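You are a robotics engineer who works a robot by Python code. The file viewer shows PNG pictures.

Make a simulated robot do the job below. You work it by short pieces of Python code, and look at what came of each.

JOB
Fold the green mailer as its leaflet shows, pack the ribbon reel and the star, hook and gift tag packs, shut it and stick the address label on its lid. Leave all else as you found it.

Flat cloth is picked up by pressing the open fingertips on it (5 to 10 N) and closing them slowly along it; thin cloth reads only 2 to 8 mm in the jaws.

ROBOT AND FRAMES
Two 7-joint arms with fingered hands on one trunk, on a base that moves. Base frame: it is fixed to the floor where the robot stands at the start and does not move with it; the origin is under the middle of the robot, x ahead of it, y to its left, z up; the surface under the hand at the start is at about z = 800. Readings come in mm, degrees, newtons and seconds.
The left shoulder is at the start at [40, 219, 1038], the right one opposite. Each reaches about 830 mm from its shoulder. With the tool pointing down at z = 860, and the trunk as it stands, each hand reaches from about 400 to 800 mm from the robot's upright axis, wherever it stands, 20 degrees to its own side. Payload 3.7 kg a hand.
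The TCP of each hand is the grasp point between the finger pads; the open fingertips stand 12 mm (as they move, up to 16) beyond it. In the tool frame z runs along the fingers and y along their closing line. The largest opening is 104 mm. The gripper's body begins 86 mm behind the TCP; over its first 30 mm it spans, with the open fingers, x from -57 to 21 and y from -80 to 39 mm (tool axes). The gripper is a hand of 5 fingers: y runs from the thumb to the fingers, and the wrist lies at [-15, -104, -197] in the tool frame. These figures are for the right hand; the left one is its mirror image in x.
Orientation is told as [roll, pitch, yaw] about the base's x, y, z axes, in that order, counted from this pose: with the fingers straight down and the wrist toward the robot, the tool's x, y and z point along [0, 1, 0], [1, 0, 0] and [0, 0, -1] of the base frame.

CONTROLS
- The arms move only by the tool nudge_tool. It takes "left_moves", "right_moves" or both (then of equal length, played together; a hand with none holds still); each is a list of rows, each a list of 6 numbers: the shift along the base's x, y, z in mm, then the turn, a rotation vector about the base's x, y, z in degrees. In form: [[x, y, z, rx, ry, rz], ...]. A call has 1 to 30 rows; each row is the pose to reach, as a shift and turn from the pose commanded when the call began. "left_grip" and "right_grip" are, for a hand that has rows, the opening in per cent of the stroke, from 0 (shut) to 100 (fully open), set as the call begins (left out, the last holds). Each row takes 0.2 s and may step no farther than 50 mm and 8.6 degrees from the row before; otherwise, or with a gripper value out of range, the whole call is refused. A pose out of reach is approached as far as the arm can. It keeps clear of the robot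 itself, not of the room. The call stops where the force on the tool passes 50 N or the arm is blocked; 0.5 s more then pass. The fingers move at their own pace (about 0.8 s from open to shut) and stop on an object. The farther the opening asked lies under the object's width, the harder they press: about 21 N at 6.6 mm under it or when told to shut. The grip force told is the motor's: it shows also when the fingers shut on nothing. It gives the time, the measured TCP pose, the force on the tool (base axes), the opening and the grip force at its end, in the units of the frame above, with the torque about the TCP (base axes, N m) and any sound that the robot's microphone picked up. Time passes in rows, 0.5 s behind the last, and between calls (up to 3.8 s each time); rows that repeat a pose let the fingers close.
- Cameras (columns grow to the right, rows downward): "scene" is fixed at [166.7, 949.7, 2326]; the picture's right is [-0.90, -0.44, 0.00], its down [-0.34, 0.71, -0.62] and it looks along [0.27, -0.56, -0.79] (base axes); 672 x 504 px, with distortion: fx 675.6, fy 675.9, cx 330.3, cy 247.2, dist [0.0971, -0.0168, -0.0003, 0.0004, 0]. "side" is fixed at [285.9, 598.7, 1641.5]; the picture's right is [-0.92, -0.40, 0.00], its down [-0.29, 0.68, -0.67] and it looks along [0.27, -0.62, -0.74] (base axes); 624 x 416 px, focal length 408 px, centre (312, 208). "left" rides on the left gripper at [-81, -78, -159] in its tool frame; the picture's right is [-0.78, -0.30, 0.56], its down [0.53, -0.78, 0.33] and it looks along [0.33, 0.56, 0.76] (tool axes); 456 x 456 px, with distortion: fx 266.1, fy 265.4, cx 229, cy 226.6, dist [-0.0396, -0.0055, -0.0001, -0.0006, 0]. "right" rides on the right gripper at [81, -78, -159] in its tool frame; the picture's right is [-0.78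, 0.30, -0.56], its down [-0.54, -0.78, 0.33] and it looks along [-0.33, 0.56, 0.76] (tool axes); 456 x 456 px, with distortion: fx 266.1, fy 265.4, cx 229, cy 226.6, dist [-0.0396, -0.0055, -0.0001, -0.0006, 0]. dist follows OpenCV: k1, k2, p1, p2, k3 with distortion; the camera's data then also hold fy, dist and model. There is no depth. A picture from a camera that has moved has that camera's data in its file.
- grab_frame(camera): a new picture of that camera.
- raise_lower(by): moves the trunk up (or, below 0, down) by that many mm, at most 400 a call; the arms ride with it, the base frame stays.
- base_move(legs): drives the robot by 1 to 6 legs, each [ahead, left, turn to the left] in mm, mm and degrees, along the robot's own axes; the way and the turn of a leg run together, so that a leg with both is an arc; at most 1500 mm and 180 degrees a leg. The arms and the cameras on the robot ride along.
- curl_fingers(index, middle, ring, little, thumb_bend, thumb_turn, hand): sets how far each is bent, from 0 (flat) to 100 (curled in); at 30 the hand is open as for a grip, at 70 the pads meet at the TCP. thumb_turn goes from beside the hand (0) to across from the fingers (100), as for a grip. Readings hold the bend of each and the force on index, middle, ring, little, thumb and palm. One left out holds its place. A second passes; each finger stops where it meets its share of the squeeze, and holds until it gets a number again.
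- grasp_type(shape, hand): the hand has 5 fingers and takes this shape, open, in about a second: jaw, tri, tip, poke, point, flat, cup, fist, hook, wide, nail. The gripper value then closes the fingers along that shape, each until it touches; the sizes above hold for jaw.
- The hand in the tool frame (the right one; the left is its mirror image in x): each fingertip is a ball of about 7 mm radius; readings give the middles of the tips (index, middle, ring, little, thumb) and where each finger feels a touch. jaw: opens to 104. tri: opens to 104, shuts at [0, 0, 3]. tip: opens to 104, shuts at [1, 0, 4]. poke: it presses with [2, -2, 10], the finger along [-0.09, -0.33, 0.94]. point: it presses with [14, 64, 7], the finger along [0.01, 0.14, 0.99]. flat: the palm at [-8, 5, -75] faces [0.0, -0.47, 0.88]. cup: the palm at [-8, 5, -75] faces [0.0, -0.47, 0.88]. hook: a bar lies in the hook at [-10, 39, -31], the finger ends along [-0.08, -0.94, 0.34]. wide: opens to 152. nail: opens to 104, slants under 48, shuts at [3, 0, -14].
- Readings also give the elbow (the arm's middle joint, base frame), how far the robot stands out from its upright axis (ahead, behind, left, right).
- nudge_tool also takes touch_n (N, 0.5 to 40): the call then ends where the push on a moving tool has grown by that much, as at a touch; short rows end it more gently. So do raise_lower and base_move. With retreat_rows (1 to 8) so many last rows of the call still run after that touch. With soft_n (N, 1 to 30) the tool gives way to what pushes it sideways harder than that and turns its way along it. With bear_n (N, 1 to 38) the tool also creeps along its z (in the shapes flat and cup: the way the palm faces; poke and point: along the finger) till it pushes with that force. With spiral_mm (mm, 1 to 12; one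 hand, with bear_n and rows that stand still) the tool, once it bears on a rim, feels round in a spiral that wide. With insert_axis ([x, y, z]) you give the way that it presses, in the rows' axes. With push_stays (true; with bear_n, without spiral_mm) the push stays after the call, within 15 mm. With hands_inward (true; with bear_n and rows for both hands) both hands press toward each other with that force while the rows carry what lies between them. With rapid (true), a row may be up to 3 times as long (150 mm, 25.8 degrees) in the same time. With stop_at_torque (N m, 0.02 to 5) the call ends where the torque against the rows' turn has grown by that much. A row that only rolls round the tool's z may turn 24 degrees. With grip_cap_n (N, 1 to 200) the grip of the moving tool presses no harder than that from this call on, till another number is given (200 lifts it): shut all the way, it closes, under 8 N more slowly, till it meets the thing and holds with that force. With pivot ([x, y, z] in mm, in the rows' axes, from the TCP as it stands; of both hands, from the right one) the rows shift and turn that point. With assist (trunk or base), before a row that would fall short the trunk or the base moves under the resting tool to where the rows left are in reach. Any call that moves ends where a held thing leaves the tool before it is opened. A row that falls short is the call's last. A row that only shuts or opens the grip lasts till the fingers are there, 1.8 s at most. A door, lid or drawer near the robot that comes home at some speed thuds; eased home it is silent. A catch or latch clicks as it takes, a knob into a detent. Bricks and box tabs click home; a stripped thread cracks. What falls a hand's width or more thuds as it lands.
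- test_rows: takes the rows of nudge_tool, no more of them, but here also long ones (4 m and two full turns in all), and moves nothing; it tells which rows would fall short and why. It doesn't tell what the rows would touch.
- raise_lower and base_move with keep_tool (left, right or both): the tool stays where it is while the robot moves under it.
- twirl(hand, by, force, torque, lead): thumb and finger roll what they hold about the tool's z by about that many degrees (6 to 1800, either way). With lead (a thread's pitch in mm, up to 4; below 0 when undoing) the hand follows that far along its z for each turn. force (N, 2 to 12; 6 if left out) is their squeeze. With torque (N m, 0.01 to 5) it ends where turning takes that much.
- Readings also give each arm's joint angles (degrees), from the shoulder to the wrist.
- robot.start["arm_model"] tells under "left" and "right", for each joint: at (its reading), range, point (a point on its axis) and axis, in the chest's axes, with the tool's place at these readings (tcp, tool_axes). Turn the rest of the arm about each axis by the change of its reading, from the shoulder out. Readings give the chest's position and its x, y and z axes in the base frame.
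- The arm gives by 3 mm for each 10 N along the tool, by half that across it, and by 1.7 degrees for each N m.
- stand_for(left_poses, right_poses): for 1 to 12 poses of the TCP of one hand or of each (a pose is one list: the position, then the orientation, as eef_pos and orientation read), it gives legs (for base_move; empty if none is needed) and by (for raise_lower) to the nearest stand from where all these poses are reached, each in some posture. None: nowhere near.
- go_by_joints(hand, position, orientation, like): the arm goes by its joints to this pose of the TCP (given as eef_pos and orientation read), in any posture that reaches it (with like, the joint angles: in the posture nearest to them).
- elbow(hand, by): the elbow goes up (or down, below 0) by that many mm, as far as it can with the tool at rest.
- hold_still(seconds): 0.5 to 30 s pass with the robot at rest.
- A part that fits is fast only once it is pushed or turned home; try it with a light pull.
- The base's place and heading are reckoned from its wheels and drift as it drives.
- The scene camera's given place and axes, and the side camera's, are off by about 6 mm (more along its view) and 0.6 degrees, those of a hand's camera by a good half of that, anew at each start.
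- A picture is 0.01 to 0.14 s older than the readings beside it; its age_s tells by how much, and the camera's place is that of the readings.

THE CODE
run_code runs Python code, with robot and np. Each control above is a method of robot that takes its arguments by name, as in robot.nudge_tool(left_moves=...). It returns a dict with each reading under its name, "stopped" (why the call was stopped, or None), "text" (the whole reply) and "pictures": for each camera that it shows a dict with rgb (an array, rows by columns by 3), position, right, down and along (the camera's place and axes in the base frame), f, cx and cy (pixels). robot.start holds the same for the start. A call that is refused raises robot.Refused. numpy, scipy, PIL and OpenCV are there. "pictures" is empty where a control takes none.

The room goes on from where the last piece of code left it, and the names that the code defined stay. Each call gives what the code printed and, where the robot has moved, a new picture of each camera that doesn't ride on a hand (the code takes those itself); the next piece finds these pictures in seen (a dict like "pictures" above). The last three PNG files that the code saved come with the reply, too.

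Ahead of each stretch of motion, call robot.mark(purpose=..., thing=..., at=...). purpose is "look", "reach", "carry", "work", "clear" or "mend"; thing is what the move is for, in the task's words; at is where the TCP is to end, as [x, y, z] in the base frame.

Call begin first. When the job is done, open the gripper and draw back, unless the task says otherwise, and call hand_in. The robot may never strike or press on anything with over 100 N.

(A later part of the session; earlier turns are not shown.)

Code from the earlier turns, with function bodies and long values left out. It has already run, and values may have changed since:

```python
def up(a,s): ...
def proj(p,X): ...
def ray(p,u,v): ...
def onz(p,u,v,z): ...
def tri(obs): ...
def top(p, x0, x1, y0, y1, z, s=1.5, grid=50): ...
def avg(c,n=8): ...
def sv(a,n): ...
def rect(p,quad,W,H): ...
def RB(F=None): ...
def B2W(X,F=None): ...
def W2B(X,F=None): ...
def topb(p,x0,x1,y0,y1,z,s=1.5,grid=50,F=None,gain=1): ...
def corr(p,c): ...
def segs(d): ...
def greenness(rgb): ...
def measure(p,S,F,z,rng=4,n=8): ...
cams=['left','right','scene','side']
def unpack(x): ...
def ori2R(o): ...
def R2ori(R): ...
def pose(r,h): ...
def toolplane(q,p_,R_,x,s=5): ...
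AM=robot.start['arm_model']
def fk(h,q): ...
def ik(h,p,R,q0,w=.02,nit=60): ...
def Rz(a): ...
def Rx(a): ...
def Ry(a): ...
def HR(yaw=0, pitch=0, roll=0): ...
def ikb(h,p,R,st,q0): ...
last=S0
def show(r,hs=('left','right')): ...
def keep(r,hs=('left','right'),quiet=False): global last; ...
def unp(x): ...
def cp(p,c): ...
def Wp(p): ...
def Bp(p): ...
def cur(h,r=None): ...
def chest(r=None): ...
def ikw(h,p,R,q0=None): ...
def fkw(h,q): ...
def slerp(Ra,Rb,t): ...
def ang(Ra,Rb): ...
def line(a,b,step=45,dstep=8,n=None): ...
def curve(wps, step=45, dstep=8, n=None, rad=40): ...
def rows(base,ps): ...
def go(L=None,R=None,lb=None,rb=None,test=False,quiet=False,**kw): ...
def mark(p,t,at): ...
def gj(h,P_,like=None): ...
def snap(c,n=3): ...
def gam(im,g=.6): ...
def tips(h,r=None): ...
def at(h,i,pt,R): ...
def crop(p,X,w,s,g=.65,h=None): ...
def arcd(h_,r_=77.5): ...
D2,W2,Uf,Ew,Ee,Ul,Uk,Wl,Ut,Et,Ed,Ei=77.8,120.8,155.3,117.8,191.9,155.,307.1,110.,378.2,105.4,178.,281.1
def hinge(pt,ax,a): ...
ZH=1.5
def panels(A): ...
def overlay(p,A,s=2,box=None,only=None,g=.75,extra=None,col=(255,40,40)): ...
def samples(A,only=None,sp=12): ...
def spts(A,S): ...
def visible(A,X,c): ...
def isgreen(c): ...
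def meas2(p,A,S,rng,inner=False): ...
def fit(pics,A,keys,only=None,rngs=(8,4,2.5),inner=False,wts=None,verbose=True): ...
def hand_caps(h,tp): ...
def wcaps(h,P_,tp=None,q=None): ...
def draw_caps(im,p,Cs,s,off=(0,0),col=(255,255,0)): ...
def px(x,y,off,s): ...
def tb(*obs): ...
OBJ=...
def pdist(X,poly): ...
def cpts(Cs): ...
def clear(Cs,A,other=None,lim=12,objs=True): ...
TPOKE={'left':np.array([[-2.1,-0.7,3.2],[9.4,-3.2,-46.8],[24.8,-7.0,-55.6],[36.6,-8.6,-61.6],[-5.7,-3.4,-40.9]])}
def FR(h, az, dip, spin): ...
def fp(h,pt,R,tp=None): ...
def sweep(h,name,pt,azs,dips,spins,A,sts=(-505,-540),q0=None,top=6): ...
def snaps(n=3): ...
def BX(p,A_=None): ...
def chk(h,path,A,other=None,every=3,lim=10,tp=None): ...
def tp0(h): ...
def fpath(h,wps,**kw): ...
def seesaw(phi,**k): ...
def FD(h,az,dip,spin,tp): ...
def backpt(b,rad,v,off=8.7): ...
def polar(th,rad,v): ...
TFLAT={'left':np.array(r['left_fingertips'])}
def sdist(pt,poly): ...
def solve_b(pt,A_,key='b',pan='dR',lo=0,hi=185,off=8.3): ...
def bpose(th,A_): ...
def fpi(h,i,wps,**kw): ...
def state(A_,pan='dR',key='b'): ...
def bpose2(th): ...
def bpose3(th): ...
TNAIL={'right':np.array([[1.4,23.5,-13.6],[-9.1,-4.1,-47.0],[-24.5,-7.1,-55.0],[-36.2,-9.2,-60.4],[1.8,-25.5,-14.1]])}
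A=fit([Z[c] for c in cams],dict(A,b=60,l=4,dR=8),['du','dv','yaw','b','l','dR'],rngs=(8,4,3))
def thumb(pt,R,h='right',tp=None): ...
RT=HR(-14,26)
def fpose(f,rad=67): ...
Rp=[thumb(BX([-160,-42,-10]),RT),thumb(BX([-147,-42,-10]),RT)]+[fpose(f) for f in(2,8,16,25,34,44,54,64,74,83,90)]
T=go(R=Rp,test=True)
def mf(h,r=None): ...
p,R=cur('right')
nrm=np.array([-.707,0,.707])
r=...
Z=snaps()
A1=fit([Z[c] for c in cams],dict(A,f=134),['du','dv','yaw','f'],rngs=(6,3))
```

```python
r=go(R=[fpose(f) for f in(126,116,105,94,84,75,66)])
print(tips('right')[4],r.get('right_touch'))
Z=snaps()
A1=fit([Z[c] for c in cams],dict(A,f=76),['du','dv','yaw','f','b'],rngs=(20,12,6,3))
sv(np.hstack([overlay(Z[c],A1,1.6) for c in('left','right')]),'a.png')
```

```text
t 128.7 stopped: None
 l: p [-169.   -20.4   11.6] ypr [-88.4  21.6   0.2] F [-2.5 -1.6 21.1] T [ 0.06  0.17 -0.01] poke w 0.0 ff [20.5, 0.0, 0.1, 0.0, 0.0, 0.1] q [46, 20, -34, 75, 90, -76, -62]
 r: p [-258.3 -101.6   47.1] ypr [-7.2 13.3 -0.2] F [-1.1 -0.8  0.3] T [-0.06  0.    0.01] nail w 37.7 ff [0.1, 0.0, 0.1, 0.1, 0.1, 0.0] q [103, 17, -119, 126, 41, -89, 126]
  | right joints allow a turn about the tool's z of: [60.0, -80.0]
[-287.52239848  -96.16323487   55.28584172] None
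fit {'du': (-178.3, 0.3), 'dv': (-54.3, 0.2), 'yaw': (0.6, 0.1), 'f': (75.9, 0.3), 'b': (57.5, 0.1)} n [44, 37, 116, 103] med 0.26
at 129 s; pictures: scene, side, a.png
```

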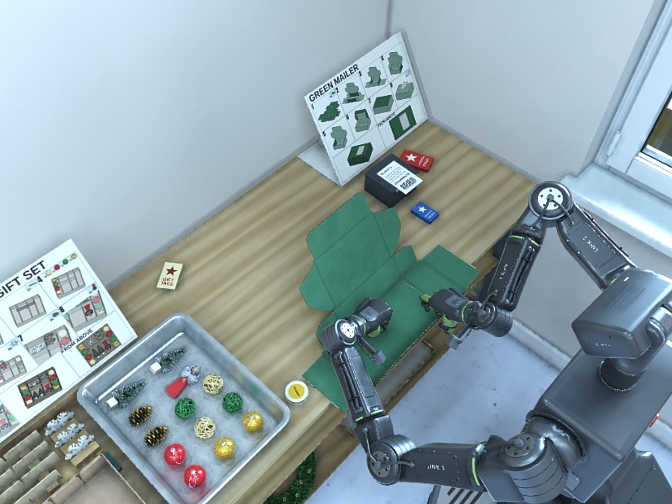

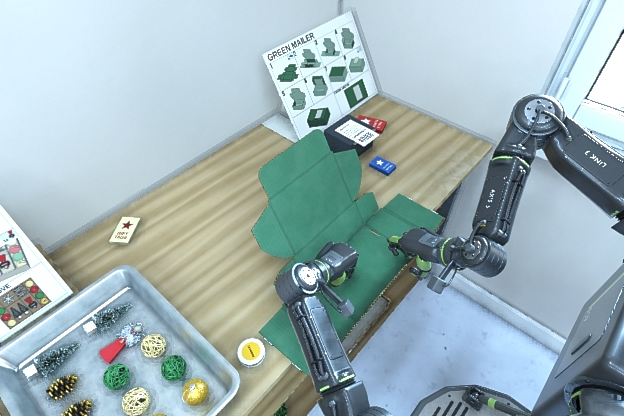

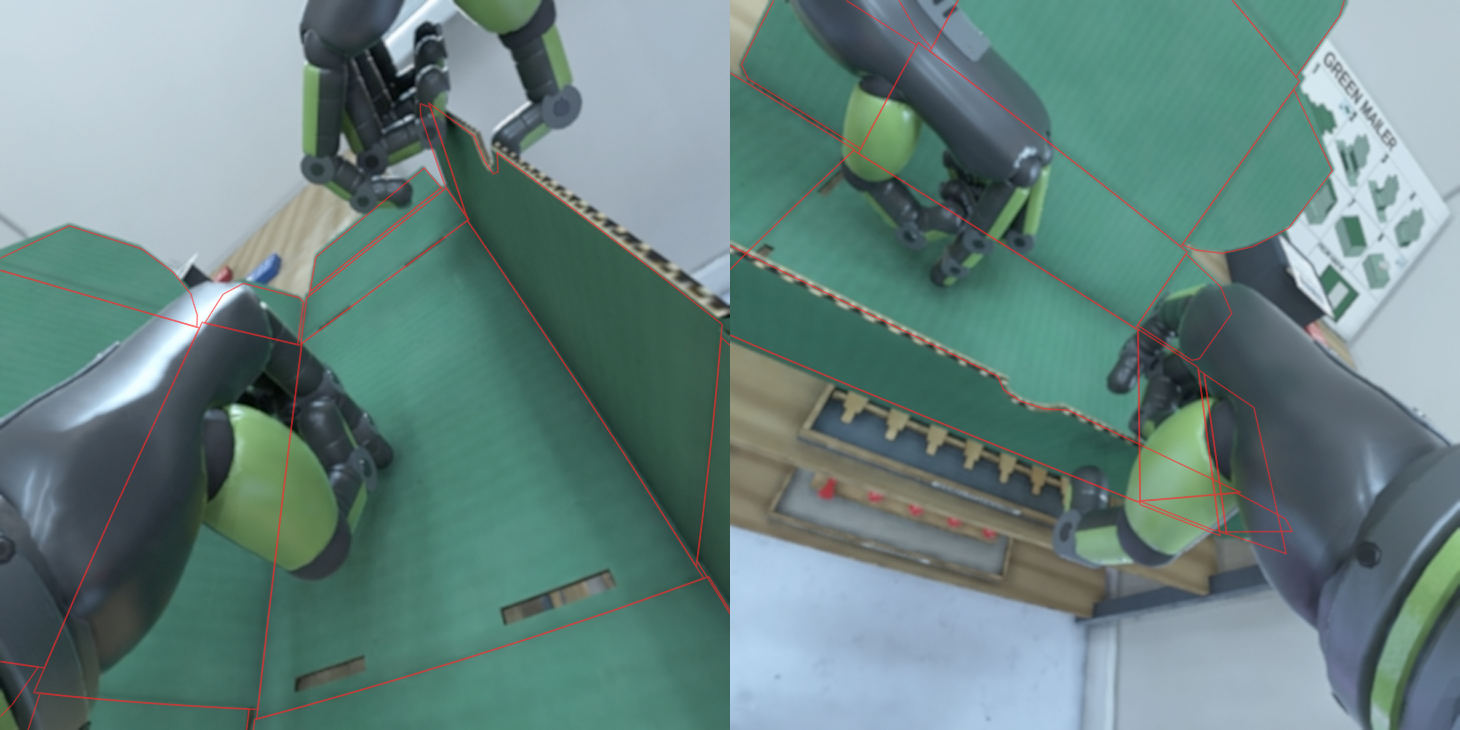

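```python
A.update(du=-178.3,dv=-54.3,yaw=.6,b=57.5,f=76)
r=go(R=[fpose(f,66) for f in(76,87,98,108,117,125,131,134)])
print(tips('right')[4])
for i in range(6):
    r=keep(robot.hold_still(seconds=5),quiet=True); print(r['t'],mf('right'),round(mf('right')@nrm,2),r['right_finger forces'][4],tips('right')[4].round(1))
Z=snaps()
A1=fit([Z[c] for c in cams],dict(A,f=131),['du','dv','yaw','f','b'],rngs=(6,3))
```

```text
t 130.8 stopped: None
 l: p [-169.   -20.4   11.6] ypr [-88.3  21.6   0.3] F [-1.1 -0.9 21.7] T [0.02 0.14 0.  ] poke w 0.0 ff [20.4, 0.1, 0.0, 0.0, 0.0, 0.1] q [46, 20, -34, 75, 90, -76, -62]
 r: p [-190.9  -98.5   42.5] ypr [-0.1  5.3  0.2] F [-1.3 -0.5  1.8] T [-0.02  0.03 -0.01] nail w 37.7 ff [0.0, 0.0, 0.0, 0.0, 3.8, 0.0] q [104, 21, -118, 110, 49, -68, 104]
  | right joints allow a turn about the tool's z of: [110.0, -50.0]
[-219.27514298  -97.80669696   55.53240075]
135.8 [-1.71 -0.92  2.39] 2.9 3.3 [-219.7  -95.4   54.9]
140.8 [-1.04 -0.57  2.84] 2.74 3.6 [-218.2  -95.6   55.6]
145.8 [-0.84 -0.76  2.6 ] 2.43 3.7 [-218.   -95.4   55.6]
150.8 [-0.84 -0.84  2.85] 2.61 3.2 [-218.2  -95.8   55.4]
155.8 [-1.   -0.72  2.65] 2.58 3.6 [-218.   -95.8   55.7]
160.8 [-0.93 -0.41  2.75] 2.6 3.6 [-218.   -95.5   55.7]
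fit {'du': (-179.4, 0.2), 'dv': (-54.5, 0.3), 'yaw': (0.7, 0.1), 'f': (132.9, 1.3), 'b': (56.9, 0.1)} n [61, 21, 98, 93] med 0.3
at 161 s; pictures: scene, side
```

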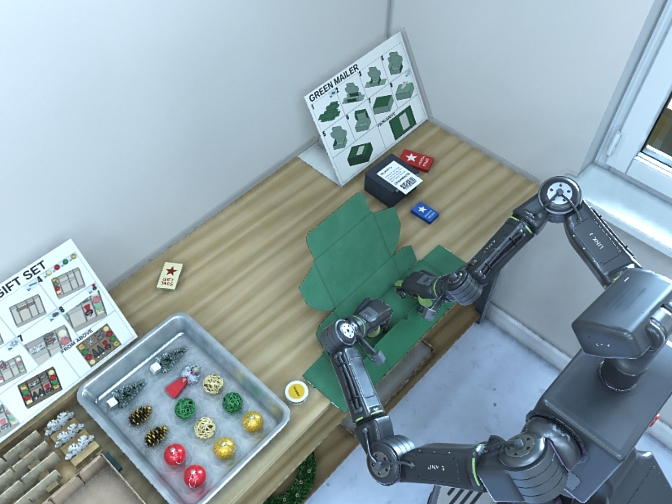

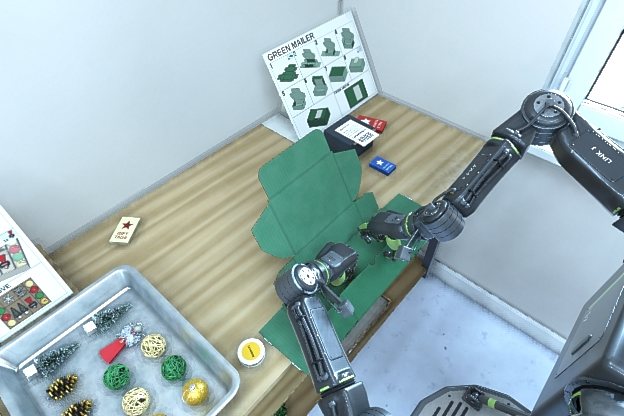

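```python
A.update(du=-179.3,dv=-54.5,yaw=.7,b=57,f=76)
def earpt(A_,w,s,b,e,r_,h_,off=8.7):
    # point beside the outer face of an ear; w='f'/'b', s=+1 left/-1 right
    sg=-1 if w=='f' else 1
    T=hinge((sg*D2,0,ZH),(0,-sg,0),b)@hinge((0,s*Ew,ZH),(s,0,0),e)
    return BX((T@np.array([sg*(D2+h_),s*(Ew+r_),ZH-off,1]))[:3],A_)
EF=dict(e=[-12,0,15,40,65,90,110,125,138],b=[76,80,92,91,85,77,70,66,64])
def efpose(h,e):
    s=1 if h=='left' else -1;b=np.interp(e,EF['e'],EF['b'])
    pt=earpt(A,'f',s,b,e,np.interp(e,[0,60,135],[54,52,52]),47)
    return fp(h,pt,FR(h,-s*np.interp(e,[-12,138],[15,92]),np.interp(e,[-12,138],[86,80]),0)),b
Lh=wcaps('left',cur('left'),q=last['left_joint angles'])
q=last['right_joint angles']
for e in(-12,0,20,45,70,95,115,135):
    P_,b=efpose('right',e);q,er,m,pts=ikw('right',*P_,q)
    print(e,b,P_[0].round(),round(er),round(m),q.round().astype(int).tolist(),clear(wcaps('right',P_,tp=TPOKE['right'],q=q),dict(A,f=b,efR=max(e,0)),Lh,lim=8))
EB=dict(e=[-12,0,12,35,60,90,115,138],b=[57,66,84,82,74,60,50,44])
def ebpose(h,e):
    s=1 if h=='left' else -1;b=np.interp(e,EB['e'],EB['b'])
    pt=earpt(A,'b',s,b,e,np.interp(e,[0,40,135],[58,57,54]),np.interp(e,[-12,20,135],[50,42,38]))
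    return fp(h,pt,FR(h,-s*np.interp(e,[-12,138],[86,84]),np.interp(e,[-12,40,138],[30,30,35]),-s*125)),b
for e in(-12,0,12,35,60,90,115,135):
    P_,b=ebpose('right',e);q,er,m,pts=ikw('right',*P_,q)
    print(e,b,P_[0].round(),round(er),round(m),q.round().astype(int).tolist(),clear(wcaps('right',P_,tp=TPOKE['right'],q=q),dict(A,b=b,ebR=max(e,0),efR=70),Lh,lim=8),clear(Lh,dict(A,b=b),lim=5))
```

```text
-12 76.0 [-285. -227.   45.] 0 2 [51, 72, -78, 142, 7, -53, 79] {'i2-efR': 0.3, 'i3-efR': 3.7, 'm2-efR': 4.5, 'i1-efR': 6.8, 'm1-efR': 6.9}
0 80.0 [-271. -230.   49.] 0 7 [44, 73, -66, 137, 16, -42, 67] {'i2-efR': -7.6, 'i3-efR': -5.8, 'm2-efR': 5.8, 'i1-efR': 7.4}
20 91.8 [-243. -229.   51.] 0 17 [46, 71, -64, 127, 37, -28, 43] {'i2-efR': -3.4, 'i3-efR': -2.4}
45 89.8 [-223. -218.   52.] 0 28 [54, 68, -69, 116, 80, -22, -2] {'i2-efR': -3.9, 'i3-efR': -2.9}
70 83.4 [-214. -201.   56.] 0 38 [40, 57, -45, 106, 101, -41, -34] {'i2-efR': -4.3, 'i3-efR': -3.2}
95 75.25 [-215. -178.   63.] 0 46 [36, 42, -30, 98, 101, -63, -45] {'i2-efR': -2.8, 'i3-efR': -1.8}
115 68.66666666666667 [-223. -160.   67.] 0 43 [39, 37, -30, 93, 104, -72, -52] {'i2-efR': -0.1, 'i3-efR': 0.5}
135 64.46153846153847 [-235. -143.   65.] 0 37 [43, 34, -34, 87, 109, -78, -59] {'i3-efR': 0.5, 'i2-efR': 2.9}
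-12 57.0 [ -57. -229.   32.] 0 52 [36, 29, -27, 91, 33, -61, 92] {'m2-ebR': 0.3, 't2-ebR': 0.7, 'm3-ebR': 1.3, 't3-ebR': 1.7} {'i3-base': -0.2, 'i3-table': 2.5}
0 66.0 [ -74. -232.   41.] 0 48 [33, 29, -24, 96, 33, -64, 92] {'i2-ebR': -0.1, 'i3-ebR': 0.5, 'm2-ebR': 6.7, 'm3-ebR': 7.7} {'i3-base': -0.2, 'i3-table': 2.5}
12 84.0 [-100. -233.   46.] 0 41 [29, 30, -21, 103, 32, -67, 94] {'i3-ebR': 0.5, 't2-ebR': 4.4, 't3-ebR': 5.1, 'i2-ebR': 5.3, 'm2-ebR': 6.1, 'm3-ebR': 7.1} {'i3-base': -0.2, 'i3-table': 2.5}
35 82.0 [-121. -227.   46.] 0 36 [26, 30, -20, 108, 30, -70, 95] {'t2-ebR': -0.8, 't3-ebR': 0.3, 'i3-ebR': 0.5} {'i3-base': -0.2, 'i3-table': 2.5}
60 74.0 [-133. -211.   53.] 0 32 [26, 28, -21, 112, 26, -73, 98] {'t2-ebR': -0.4, 'i3-ebR': 0.5, 't3-ebR': 1.4} {'i3-base': -0.2, 'i3-table': 2.5}
90 60.0 [-130. -184.   64.] 0 32 [29, 25, -25, 112, 22, -78, 101] {'i3-ebR': 0.5} {'i3-base': -0.2, 'i3-table': 2.5}
115 50.0 [-118. -160.   66.] 0 35 [33, 21, -28, 109, 18, -80, 102] {'i3-ebR': 0.5} {'i3-base': -0.2, 'i3-table': 2.5}
135 44.78260869565217 [-107. -143.   60.] 0 36 [34, 18, -30, 105, 15, -79, 102] {'i3-ebR': 0.5} {'i3-base': -0.2, 'i3-table': 2.5}
at 161 s; pictures: none, as the robot has not moved
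```

```python
Z=snaps()
print({k:(v['rgb'].shape) for k,v in Z.items()})
Ac={**A,'f':133}
sv(np.hstack([overlay(Z['side'],Ac,2,None),]),'a.png')
sv(np.hstack([gam(up(Z['left']['rgb'],2),.75),gam(up(Z['right']['rgb'],2),.75)]),'b.png')
sv(gam(up(Z['scene']['rgb'],2),.75),'c.png')
print(last['text'])
print(OBJ)
print(TPOKE,TNAIL,TFLAT)
```

```text
{'left': (456, 456, 3), 'right': (456, 456, 3), 'scene': (504, 672, 3), 'side': (416, 624, 3)}
t: 160.8
left_eef_pos: [427.0, 64.9, 811.7]
left_orientation: [0.2, -21.5, -106.4]
left_ft_force: [-2.7, 2.7, 21.0]
left_mean force: [-2.08, 0.39, 20.43]
left_still pressing with: 20
left_ft_torque: [0.1, 0.14, 0.02]
left_gripper_width: 0.0
left_gripper_force: 0.1
left_shape: poke
left_bend: [74.0, 93.0, 95.0, 96.0, 100.0, 100.0]
left_finger forces: [20.3, 0.0, 0.0, 0.0, 0.0, 0.0]
left_fingertips: [[-3.5, -6.1, -0.1], [7.9, -3.9, -46.4], [24.6, -6.9, -54.8], [37.7, -8.0, -62.1], [-5.6, -3.5, -40.8]]
left_touch: [[-6.1, -5.1, 7.7], -, -, -, -]
left_joint angles: [45.7, 20.5, -33.5, 74.9, 89.7, -76.5, -61.7]
left_elbow: [272.4, 408.4, 893.1]
right_eef_pos: [383.7, -3.4, 843.0]
right_orientation: [0.3, -5.2, -18.2]
right_ft_force: [-1.4, -0.6, 2.8]
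right_mean force: [-1.01, -0.1, 2.75]
right_ft_torque: [0.03, 0.05, 0.01]
right_gripper_width: 37.5
right_gripper_force: 0.0
right_shape: nail
right_bend: [65.0, 93.0, 95.0, 96.0, 45.0, 100.0]
right_finger forces: [0.0, 0.0, 0.0, 0.0, 3.6, 0.1]
right_fingertips: [[2.7, 26.4, -14.3], [-9.1, -3.9, -47.3], [-25.1, -6.4, -55.5], [-36.7, -8.8, -61.5], [2.2, -27.2, -15.2]]
right_touch: [-, -, -, -, [-1.6, -21.6, -7.1]]
right_joint angles: [104.0, 21.2, -117.7, 110.0, 49.2, -67.6, 103.9]
right_elbow: [138.5, -216.1, 1154.6]
trunk travel left (down, up): [-327.0, 145.0]
robot x, y, heading: [-83.5, 190.6, -18.4]
stands out: [584.0, 387.0, 396.0, 386.0]
chest position: [-80.8, 190.6, 1090.8]
chest axes: [[0.9494, -0.314, 0.0007], [0.314, 0.9494, -0.0002], [-0.0006, 0.0004, 1.0]]
{'disp': ([85, -463, 0], [193, -344, 76]), 'tray': ([-175, 312, 0], [270, 680, 70]), 'reel': ([-161, 243, 0], [-105, 299, 16]), 'hook': ([-38, -425, 0], [38, -370, 15]), 'table': ([-209.5, -750, -150], [460, 1200, 0]), 'leaflet': ([270, -740, 0], [460, -305, 300])}
{'left': array([[ -2.1,  -0.7,   3.2],
       [  9.4,  -3.2, -46.8],
       [ 24.8,  -7. , -55.6],
       [ 36.6,  -8.6, -61.6],
       [ -5.7,  -3.4, -40.9]]), 'right': array([[  2.1,  -0.7,   3.2],
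       [ -9.4,  -3.2, -46.8],
       [-24.8,  -7. , -55.6],
       [-36.6,  -8.6, -61.6],
       [  5.7,  -3.4, -40.9]])} {'right': array([[  2.7,  26.4, -14.3],
       [ -9.1,  -3.9, -47.3],
       [-25.1,  -6.4, -55.5],
       [-36.7,  -8.8, -61.5],
       [  0.7, -26.6, -14.7]]), 'left': array([[ -2.7,  26.4, -14.3],
       [  9.1,  -3.9, -47.3],
       [ 25.1,  -6.4, -55.5],
       [ 36.7,  -8.8, -61.5],
       [ -0.7, -26.6, -14.7]])} {'left': array([[-11.7,  98.1, -26.2],
       [ 11.3, 107.4, -20.4],
       [ 33. ,  97.4, -23. ],
       [ 54.8,  75.8, -37.1],
       [-41.1,  56.4, -47.6]]), 'right': array([[ 11.7,  98.1, -26.2],
       [-11.3, 107.4, -20.4],
       [-33. ,  97.4, -23. ],
       [-54.8,  75.8, -37.1],
       [ 41.1,  56.4, -47.6]])}
at 161 s; pictures: a.png, b.png, c.png
```

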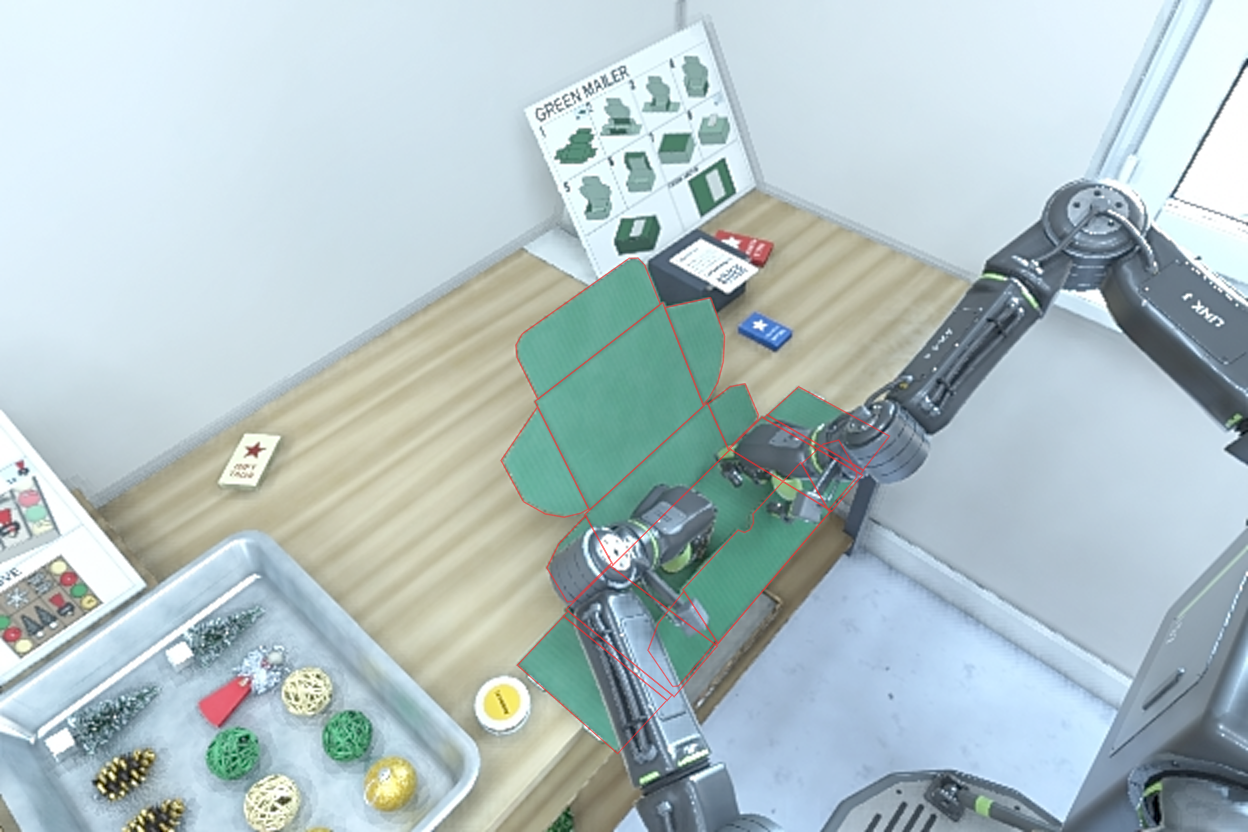

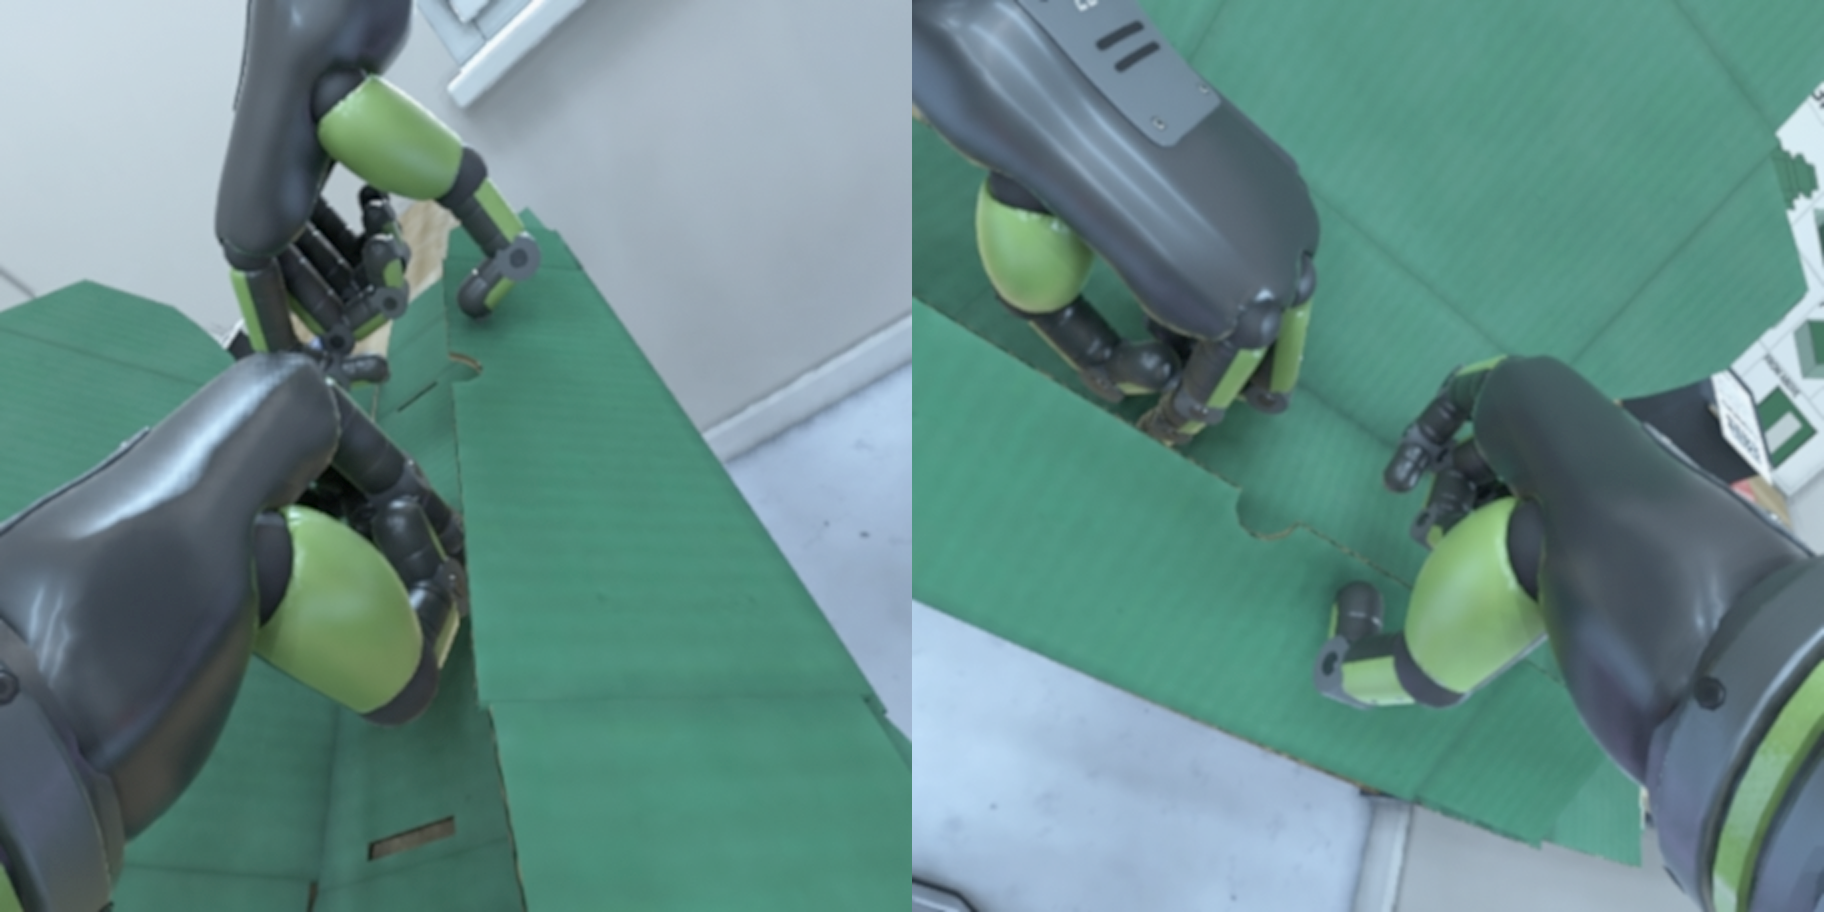

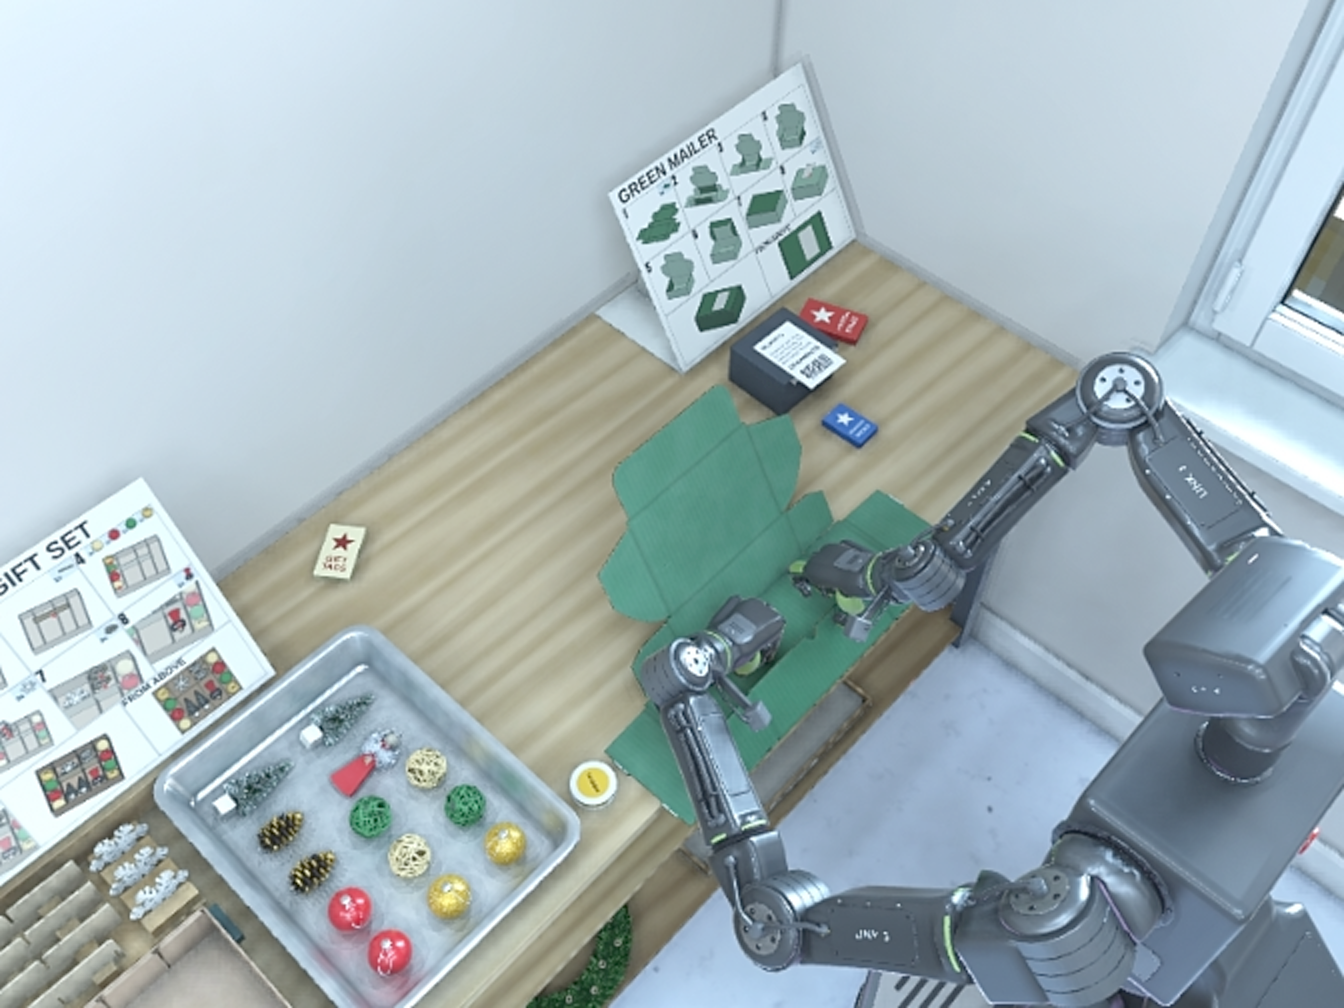

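```python
for c in hand_caps('right',TPOKE['right']): print(c[0],np.round(c[1]),np.round(c[2]),c[3])
q=last['right_joint angles']
for e in [-12,0,15,40,65,90,110,125,135]:
    P_,b=efpose('right',e)
    q,er,m,pts=ikw('right',*P_,q)
    print(e,round(b),P_[0].round(),'e%.0f m%.0f'%(er,m),q.round(),clear(wcaps('right',P_,TPOKE['right'],q),{**A,'f':b,'efR':max(e,0)},wcaps('left',cur('left')),lim=8))
print(AM['right']['range'])
```

```text
i1 [ 12.  28. -78.] [  7.  20. -34.] 8.5
i2 [  7.  20. -34.] [  4.  10. -11.] 8
i3 [  4.  10. -11.] [ 2. -1.  3.] 7
palm [ 12.  28. -78.] [   1.  -35. -112.] 13
m1 [ -9.  29. -77.] [ -9.  30. -28.] 8.5
m2 [ -9.  30. -28.] [ -9.   2. -29.] 8
m3 [ -9.   2. -29.] [ -9.  -3. -47.] 7
palm [ -9.  29. -77.] [ -11.  -35. -112.] 13
r1 [-28.  26. -79.] [-26.  20. -32.] 8.5
r2 [-26.  20. -32.] [-25.  -6. -38.] 8
r3 [-25.  -6. -38.] [-25.  -7. -56.] 7
palm [-28.  26. -79.] [ -23.  -35. -112.] 13
l1 [-46.  20. -82.] [-41.  17. -44.] 8.5
l2 [-41.  17. -44.] [-38.  -4. -45.] 8
l3 [-38.  -4. -45.] [-37.  -9. -62.] 7
palm [-46.  20. -82.] [ -34.  -35. -112.] 13
t1 [  6. -25. -92.] [  4. -33. -66.] 18
t2 [  3. -38. -58.] [  5. -20. -23.] 9
t3 [  5. -20. -23.] [  6.  -3. -41.] 7.2
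cuff [ -15.  -52. -126.] [ -15. -104. -197.] 38
wrist [ -15. -104. -197.] [ -15. -104. -197.] 56
cam [  85.  -85. -168.] [  85.  -85. -168.] 24
cam [  85.  -85. -168.] [  10.  -85. -168.] 9
-12 76 [-285. -227.   45.] e0 m2 [ 51.  72. -78. 142.   7. -53.  79.] {'i2-efR': 0.3, 'i3-efR': 3.7, 'm2-efR': 4.5, 'i1-efR': 6.8, 'm1-efR': 6.9}
0 80 [-271. -230.   49.] e0 m7 [ 44.  73. -66. 137.  16. -42.  67.] {'i2-efR': -7.6, 'i3-efR': -5.8, 'm2-efR': 5.8, 'i1-efR': 7.4}
15 92 [-247. -229.   51.] e0 m15 [ 44.  72. -63. 129.  32. -31.  49.] {'i2-efR': -3.3, 'i3-efR': -2.3}
40 91 [-226. -221.   51.] e0 m26 [ 53.  69. -69. 118.  70. -22.   8.] {'i2-efR': -3.6, 'i3-efR': -2.6}
65 85 [-215. -205.   55.] e0 m36 [ 42.  60. -50. 108. 100. -36. -30.] {'i2-efR': -4.3, 'i3-efR': -3.3}
90 77 [-214. -183.   62.] e0 m44 [ 35.  45. -31. 100. 101. -59. -43.] {'i2-efR': -3.3, 'i3-efR': -2.3}
110 70 [-221. -165.   66.] e0 m44 [ 38.  38. -29.  94. 103. -71. -50.] {'i2-efR': -0.9, 'i3-efR': 0.1}
125 66 [-229. -151.   67.] e0 m39 [ 41.  35. -32.  90. 107. -76. -55.] {'i3-efR': 0.5, 'i2-efR': 1.5}
135 64 [-235. -143.   65.] e0 m37 [ 43.  34. -34.  87. 109. -78. -59.] {'i3-efR': 0.5, 'i2-efR': 2.9}
[[-66.0, 170.0], [-23.0, 147.0], [-147.0, 147.0], [2.0, 144.0], [-164.0, 164.0], [-115.0, 115.0], [-172.0, 172.0]]
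at 161 s; pictures: none, as the robot has not moved
```

```python
def contact(h,P_,A_,pan,nrm,tp=None,gap=0.,names=None):
    tp=TPOKE[h] if tp is None else tp
    poly=panels(A_)[pan]
    def d(s):
        X,r,nm=cpts([c for c in wcaps(h,(P_[0]+nrm*s,P_[1]),tp) if names is None or c[0] in names])
        return (pdist(X,poly)-r-1.5).min()
    s=30.
    for k in range(60):
        dd=d(s)-gap
        if dd<.05: break
        s-=max(dd*.9,.05)
        if s<-30: break
    return (P_[0]+nrm*s,P_[1])
def earn(A_,w,s,b,e): 
    return (earpt(A_,w,s,b,e,50,40,10)-earpt(A_,w,s,b,e,50,40,0))/10
def efp(h,e,gap=0):
    s=1 if h=='left' else -1; P_,b=efpose(h,e); n='ef'+('L' if s>0 else 'R')
    return contact(h,P_,{**A,'f':b,n:e},n,earn(A,'f',s,b,e),gap=gap),b
for e in [-12,0,15,40,65,90,110,125,135]:
    P_,b=efp('right',e)
    q,er,m,pts=ikw('right',*P_,q)
    print(e,round(b),P_[0].round(),'e%.0f m%.0f'%(er,m),q.round(),clear(wcaps('right',P_,TPOKE['right'],q),{**A,'f':b,'efR':max(e,0)},wcaps('left',cur('left')),lim=8))
rel=[fpose(f) for f in (126,116,105,94,84,75,68)]
print([p[0].round() for p in rel])
S0=efp('right',-12)[0]
above=(S0[0]+[-2,0,58],S0[1])
path=rel+curve([rel[-1],(rel[-1][0]+[0,-10,50],rel[-1][1]),above],step=40)
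chk('right',path,lambda i:{**A,'f':max(76,[126,116,105,94,84,76][min(i,5)])},other=[cur('left')],every=1,lim=6)
print(go(R=path,test=True))
```

```text
-12 76 [-295. -225.   43.] e3 m1 [  2.  50. -20. 143.  18. -60.  42.] {'m1-efR': 3.4, 'm2-efR': 3.9}
0 80 [-280. -230.   48.] e0 m5 [  7.  58. -23. 139.  28. -51.  40.] {'i2-efR': 0.3, 'i3-efR': 2.6, 'm2-efR': 6.4}
15 92 [-251. -230.   51.] e0 m14 [ 17.  62. -30. 130.  43. -41.  29.] {'i2-efR': 0.3, 'i3-efR': 1.3}
40 91 [-229. -224.   51.] e0 m25 [ 32.  64. -43. 119.  72. -31.  -0.] {'i2-efR': 0.3, 'i3-efR': 1.3}
65 85 [-216. -209.   55.] e0 m36 [ 32.  55. -36. 108.  94. -44. -29.] {'i2-efR': 0.3, 'i3-efR': 1.4}
90 77 [-213. -187.   62.] e0 m45 [ 33.  43. -27.  99.  99. -62. -43.] {'i2-efR': 0.3, 'i3-efR': 1.3}
110 70 [-221. -166.   67.] e0 m44 [ 37.  37. -28.  94. 103. -71. -50.] {'i2-efR': 0.3, 'i3-efR': 1.3}
125 66 [-229. -151.   67.] e0 m39 [ 41.  35. -32.  90. 107. -76. -55.] {'i3-efR': 0.3, 'i2-efR': 1.3}
135 64 [-235. -143.   65.] e0 m37 [ 43.  34. -34.  87. 109. -78. -59.] {'i3-efR': 0.3, 'i2-efR': 2.7}
[array([-196.,  -98.,   49.]), array([-207.,  -99.,   54.]), array([-219., -100.,   57.]), array([-232., -100.,   58.]), array([-244., -101.,   57.]), array([-254., -102.,   55.]), array([-261., -102.,   52.])]
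r 0 [-196.  -98.   49.] e0 m30 [83, 26, -93, 112, 39, -85, 90] {'t3-f': 1.0}
r 1 [-207.  -99.   54.] e0 m28 [84, 26, -94, 114, 39, -87, 93] {'t3-f': 1.0}
r 2 [-219. -100.   57.] e0 m25 [86, 26, -96, 117, 39, -90, 97] {'t3-f': 0.9}
r 3 [-232. -100.   58.] e0 m23 [87, 26, -98, 120, 38, -92, 101] {'t3-f': 0.9}
r 4 [-244. -101.   57.] e0 m21 [88, 25, -100, 123, 37, -94, 106] {'t3-f': 0.8}
r 5 [-254. -102.   55.] e0 m18 [88, 24, -102, 125, 35, -97, 109] {'t3-f': 1.9}
r 6 [-261. -102.   52.] e0 m16 [88, 23, -103, 126, 34, -99, 112] {'m2-f': -0.4, 'm3-f': 0.6, 'r2-f': 1.9, 'r3-f': 2.9}
r 7 [-261. -110.   85.] e0 m15 [96, 24, -105, 129, 41, -97, 114] {}
r 8 [-269. -137.  101.] e0 m8 [92, 34, -99, 136, 35, -95, 105] {}
r 9 [-278. -167.  101.] e0 m1 [79, 47, -88, 143, 26, -90, 91] {}
r 10 [-288. -196.  101.] e29 m1 [64, 60, -75, 143, 22, -78, 79] {}
r 11 [-297. -225.  101.] e42 m1 [52, 74, -65, 143, 22, -59, 72] {}
right hand would fall short: row 11, 12 (row 11: joint 4 at its end (1 is at the shoulder); short by 25.0 mm and 5.0 degrees; the last pose is in reach with the trunk moved by 100.0 mm; with assist the robot looks for a place from which the rows are in reach)
right fingertips at the last pose, as now bent (base frame): [[261.0, -92.0, 924.0], [220.0, -104.0, 941.0], [213.0, -121.0, 947.0], [210.0, -133.0, 951.0], [212.0, -90.0, 904.0]]
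at 161 s; pictures: scene, side
```

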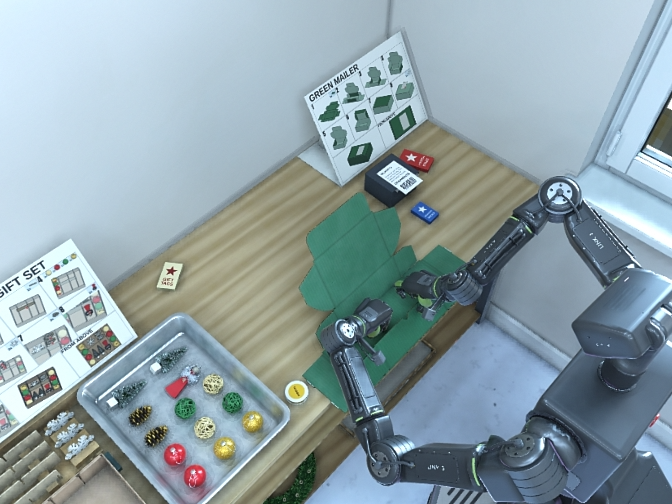

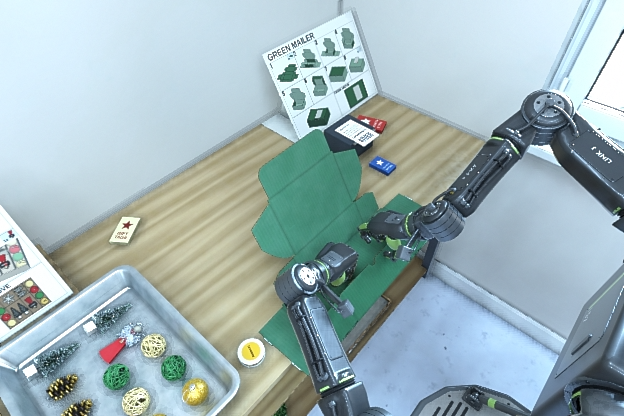

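```python
def efq(h,e,b,az,dip,r_=52,h_=48,spin=0,gap=0):
    s=1 if h=='left' else -1; n='ef'+('L' if s>0 else 'R')
    P_=fp(h,earpt(A,'f',s,b,e,r_,h_),FR(h,-s*az,dip,-s*spin))
    return contact(h,P_,{**A,'f':b,n:e},n,earn(A,'f',s,b,e),gap=gap,names=('i2','i3'))
q0=[79,47,-88,135,26,-90,91]
for az in (15,30,45,60):
  for dip in (86,95,104):
    for h_ in (52,):
        P_=efq('right',0,76,az,dip,h_=h_,gap=6)
        q,er,m,pts=ikw('right',*P_,q0); q2,er2,m2,_=ikw('right',P_[0]+[0,0,30],P_[1],q)
        print(az,dip,h_,P_[0].round(),'e%.0f m%.0f | %.0f %.0f'%(er,m,er2,m2),q.round(),clear(wcaps('right',P_,TPOKE['right'],q),{**A,'f':76},None,lim=8))
```

```text
15 86 52 [-291. -228.   49.] e2 m1 | 21 1 [ 46.  72. -72. 143.   8. -53.  77.] {'i2-efR': 6.3}
15 95 52 [-295. -228.   48.] e0 m2 | 4 1 [ 54.  70. -73. 142.  26. -59.  69.] {'m1-efR': 5.3, 'm2-efR': 5.7, 'i2-efR': 6.3}
15 104 52 [-300. -228.   47.] e0 m5 | 0 4 [ 62.  67. -74. 139.  41. -64.  64.] {'m1-efR': -0.2, 'm2-efR': 0.3, 'i2-efR': 6.3, 'i1-efR': 7.1}
30 86 52 [-290. -228.   49.] e0 m7 | 0 5 [ 51.  78. -74. 137.  23. -31.  59.] {'i2-efR': 6.3, 'm2-efR': 7.4, 'm1-efR': 7.7}
30 95 52 [-294. -228.   48.] e0 m8 | 0 6 [ 57.  74. -74. 136.  43. -41.  47.] {'m2-efR': 3.1, 'm1-efR': 3.3, 'i2-efR': 6.3}
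30 104 52 [-298. -228.   47.] e0 m10 | 0 9 [ 63.  70. -74. 134.  55. -52.  42.] {'m1-efR': -2.1, 'm2-efR': -2.0, 'i2-efR': 6.3, 'r1-efR': 6.9, 'i1-efR': 7.4, 'r2-efR': 7.4}
45 86 52 [-289. -228.   49.] e0 m16 | 0 14 [ 58.  78. -79. 128.  71. -18.   8.] {'m2-efR': 5.5, 'm1-efR': 6.2, 'i2-efR': 6.3}
45 95 52 [-292. -227.   49.] e0 m16 | 0 14 [ 61.  75. -76. 128.  72. -33.  11.] {'m2-efR': 1.4, 'm1-efR': 2.6, 'i2-efR': 6.3}
45 104 52 [-295. -227.   48.] e0 m17 | 0 16 [ 65.  70. -74. 127.  75. -46.  14.] {'m2-efR': -3.1, 'm1-efR': -1.8, 'i2-efR': 6.3, 'r1-efR': 6.5, 'r2-efR': 6.9, 'i1-efR': 7.9}
60 86 52 [-287. -227.   50.] e0 m26 | 0 24 [ 47.  74. -62. 118. 114. -31. -41.] {'m2-efR': 3.8, 'm1-efR': 5.9, 'i2-efR': 6.3}
60 95 52 [-289. -227.   49.] e0 m25 | 0 23 [ 60.  71. -71. 119. 101. -38. -25.] {'m2-efR': 0.4, 'm1-efR': 2.5, 'i2-efR': 6.3, 'm3-efR': 7.3}
60 104 52 [-292. -227.   48.] e0 m25 | 0 24 [ 65.  67. -73. 119.  94. -49. -14.] {'m2-efR': -3.1, 'm1-efR': -1.7, 'm3-efR': 5.7, 'i2-efR': 6.3, 'r2-efR': 7.9}
at 161 s; pictures: none, as the robot has not moved
```

```python
def efp(h,e,gap=0,b=None):
    b=np.interp(e,[0,15,40,65,90,110,125,138],[80,93,91,85,77,70,66,64]) if b is None else b
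    return efq(h,e,b,np.interp(e,[0,138],[40,92]),np.interp(e,[0,138],[86,80]),h_=np.interp(e,[0,40],[50,47]),gap=gap)
S0=efp('right',0,7,76)
above=(S0[0]+[6,4,42],S0[1])
rel=[fpose(f) for f in (124,112,100,88,77)]
path=rel+curve([rel[-1],(rel[-1][0]+[-8,-8,50],rel[-1][1]),above],step=42,dstep=8)
chk('right',path,lambda i:{**A,'f':max(76,[124,112,100,88,77,76][min(i,5)])},other=[cur('left')],every=1,lim=6)
t=go(R=path,test=True);print(t)
if 'fall short' not in t:
    mark('reach','front right ear of the mailer',S0[0])
    go(R=path)
    keep(robot.grasp_type(shape='poke',hand='right'))
    Z=snaps()
    A=fit([Z['side'],Z['scene'],Z['right'],Z['left']],A,['du','dv','yaw','f','b'])
    sv(np.hstack([overlay(Z['right'],A,2),overlay(Z['left'],A,2)]),'a.png'); sv(overlay(Z['side'],A,3,(220,100,480,400)),'b.png')
```

```text
r 0 [-198.  -98.   50.] e0 m30 [83, 26, -94, 112, 39, -85, 90] {'t3-f': 1.0}
r 1 [-211.  -99.   56.] e0 m27 [84, 26, -95, 115, 39, -88, 94] {'t3-f': 1.0}
r 2 [-225. -100.   58.] e0 m24 [86, 26, -97, 119, 38, -91, 99] {'t3-f': 0.9}
r 3 [-239. -101.   58.] e0 m22 [88, 25, -99, 122, 38, -93, 104] {'t3-f': 0.8}
r 4 [-251. -102.   56.] e0 m18 [88, 24, -102, 125, 36, -97, 108] {'t3-f': 0.7}
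r 5 [-259. -112.   94.] e0 m15 [96, 27, -102, 129, 42, -94, 109] {}
r 6 [-264. -132.  101.] e0 m9 [89, 37, -95, 135, 36, -90, 97] {}
r 7 [-268. -151.  100.] e0 m5 [78, 47, -85, 139, 31, -83, 83] {}
r 8 [-272. -169.   97.] e0 m4 [67, 56, -75, 140, 31, -71, 70] {}
r 9 [-276. -187.   94.] e0 m4 [58, 64, -67, 140, 35, -56, 59] {}
r 10 [-280. -206.   92.] e0 m7 [52, 72, -62, 137, 44, -41, 45] {}
r 11 [-284. -224.   89.] e0 m11 [49, 78, -61, 133, 62, -28, 23] {}
every row is in reach
right fingertips at the last pose, as now bent (base frame): [[272.0, -87.0, 912.0], [240.0, -115.0, 929.0], [241.0, -133.0, 935.0], [243.0, -146.0, 939.0], [226.0, -106.0, 892.0]]
t 164.3 stopped: None
 l: p [-169.3  -19.9   11.7] ypr [-88.3  21.4   0.3] F [-0.9  1.6 20.6] T [ 0.06  0.15 -0.02] poke w 0.0 ff [20.0, 0.1, 0.0, 0.1, 0.1, 0.0] q [46, 20, -34, 75, 90, -76, -62]
 r: p [-284.5 -224.7   87.9] ypr [40.1 23.2  5.1] F [-0.   0.4 -0.3] T [ 0.02  0.01 -0.01] nail w 37.3 ff [0.1, 0.0, 0.0, 0.0, 0.0, 0.1] q [117, 76, -135, 133, 41, -16, 51]
  | right joints allow a turn about the tool's z of: [40.0, 0.0]
t 165.9 stopped: None
 l: p [-169.3  -19.9   11.8] ypr [-88.3  21.4   0.3] F [-2.3  1.2 20. ] T [ 0.04  0.13 -0.01] poke w 0.0 ff [19.9, 0.0, 0.0, 0.0, 0.0, 0.0] q [46, 20, -34, 75, 90, -76, -62]
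 r: p [-284.5 -224.8   88. ] ypr [39.9 23.3  5.2] F [0.3 0.4 0.8] T [ 0.02 -0.04  0.01] poke w 0.3 ff [0.1, 0.0, 0.0, 0.0, 0.0, 0.0] q [117, 76, -135, 133, 41, -16, 51]
fit {'du': (-178.2, 0.2), 'dv': (-54.1, 0.2), 'yaw': (0.7, 0.1), 'f': (76.7, 0.6), 'b': (57.5, 0.1)} n [98, 114, 107, 37] med 0.27
at 166 s; pictures: scene, side, a.png, b.png
```

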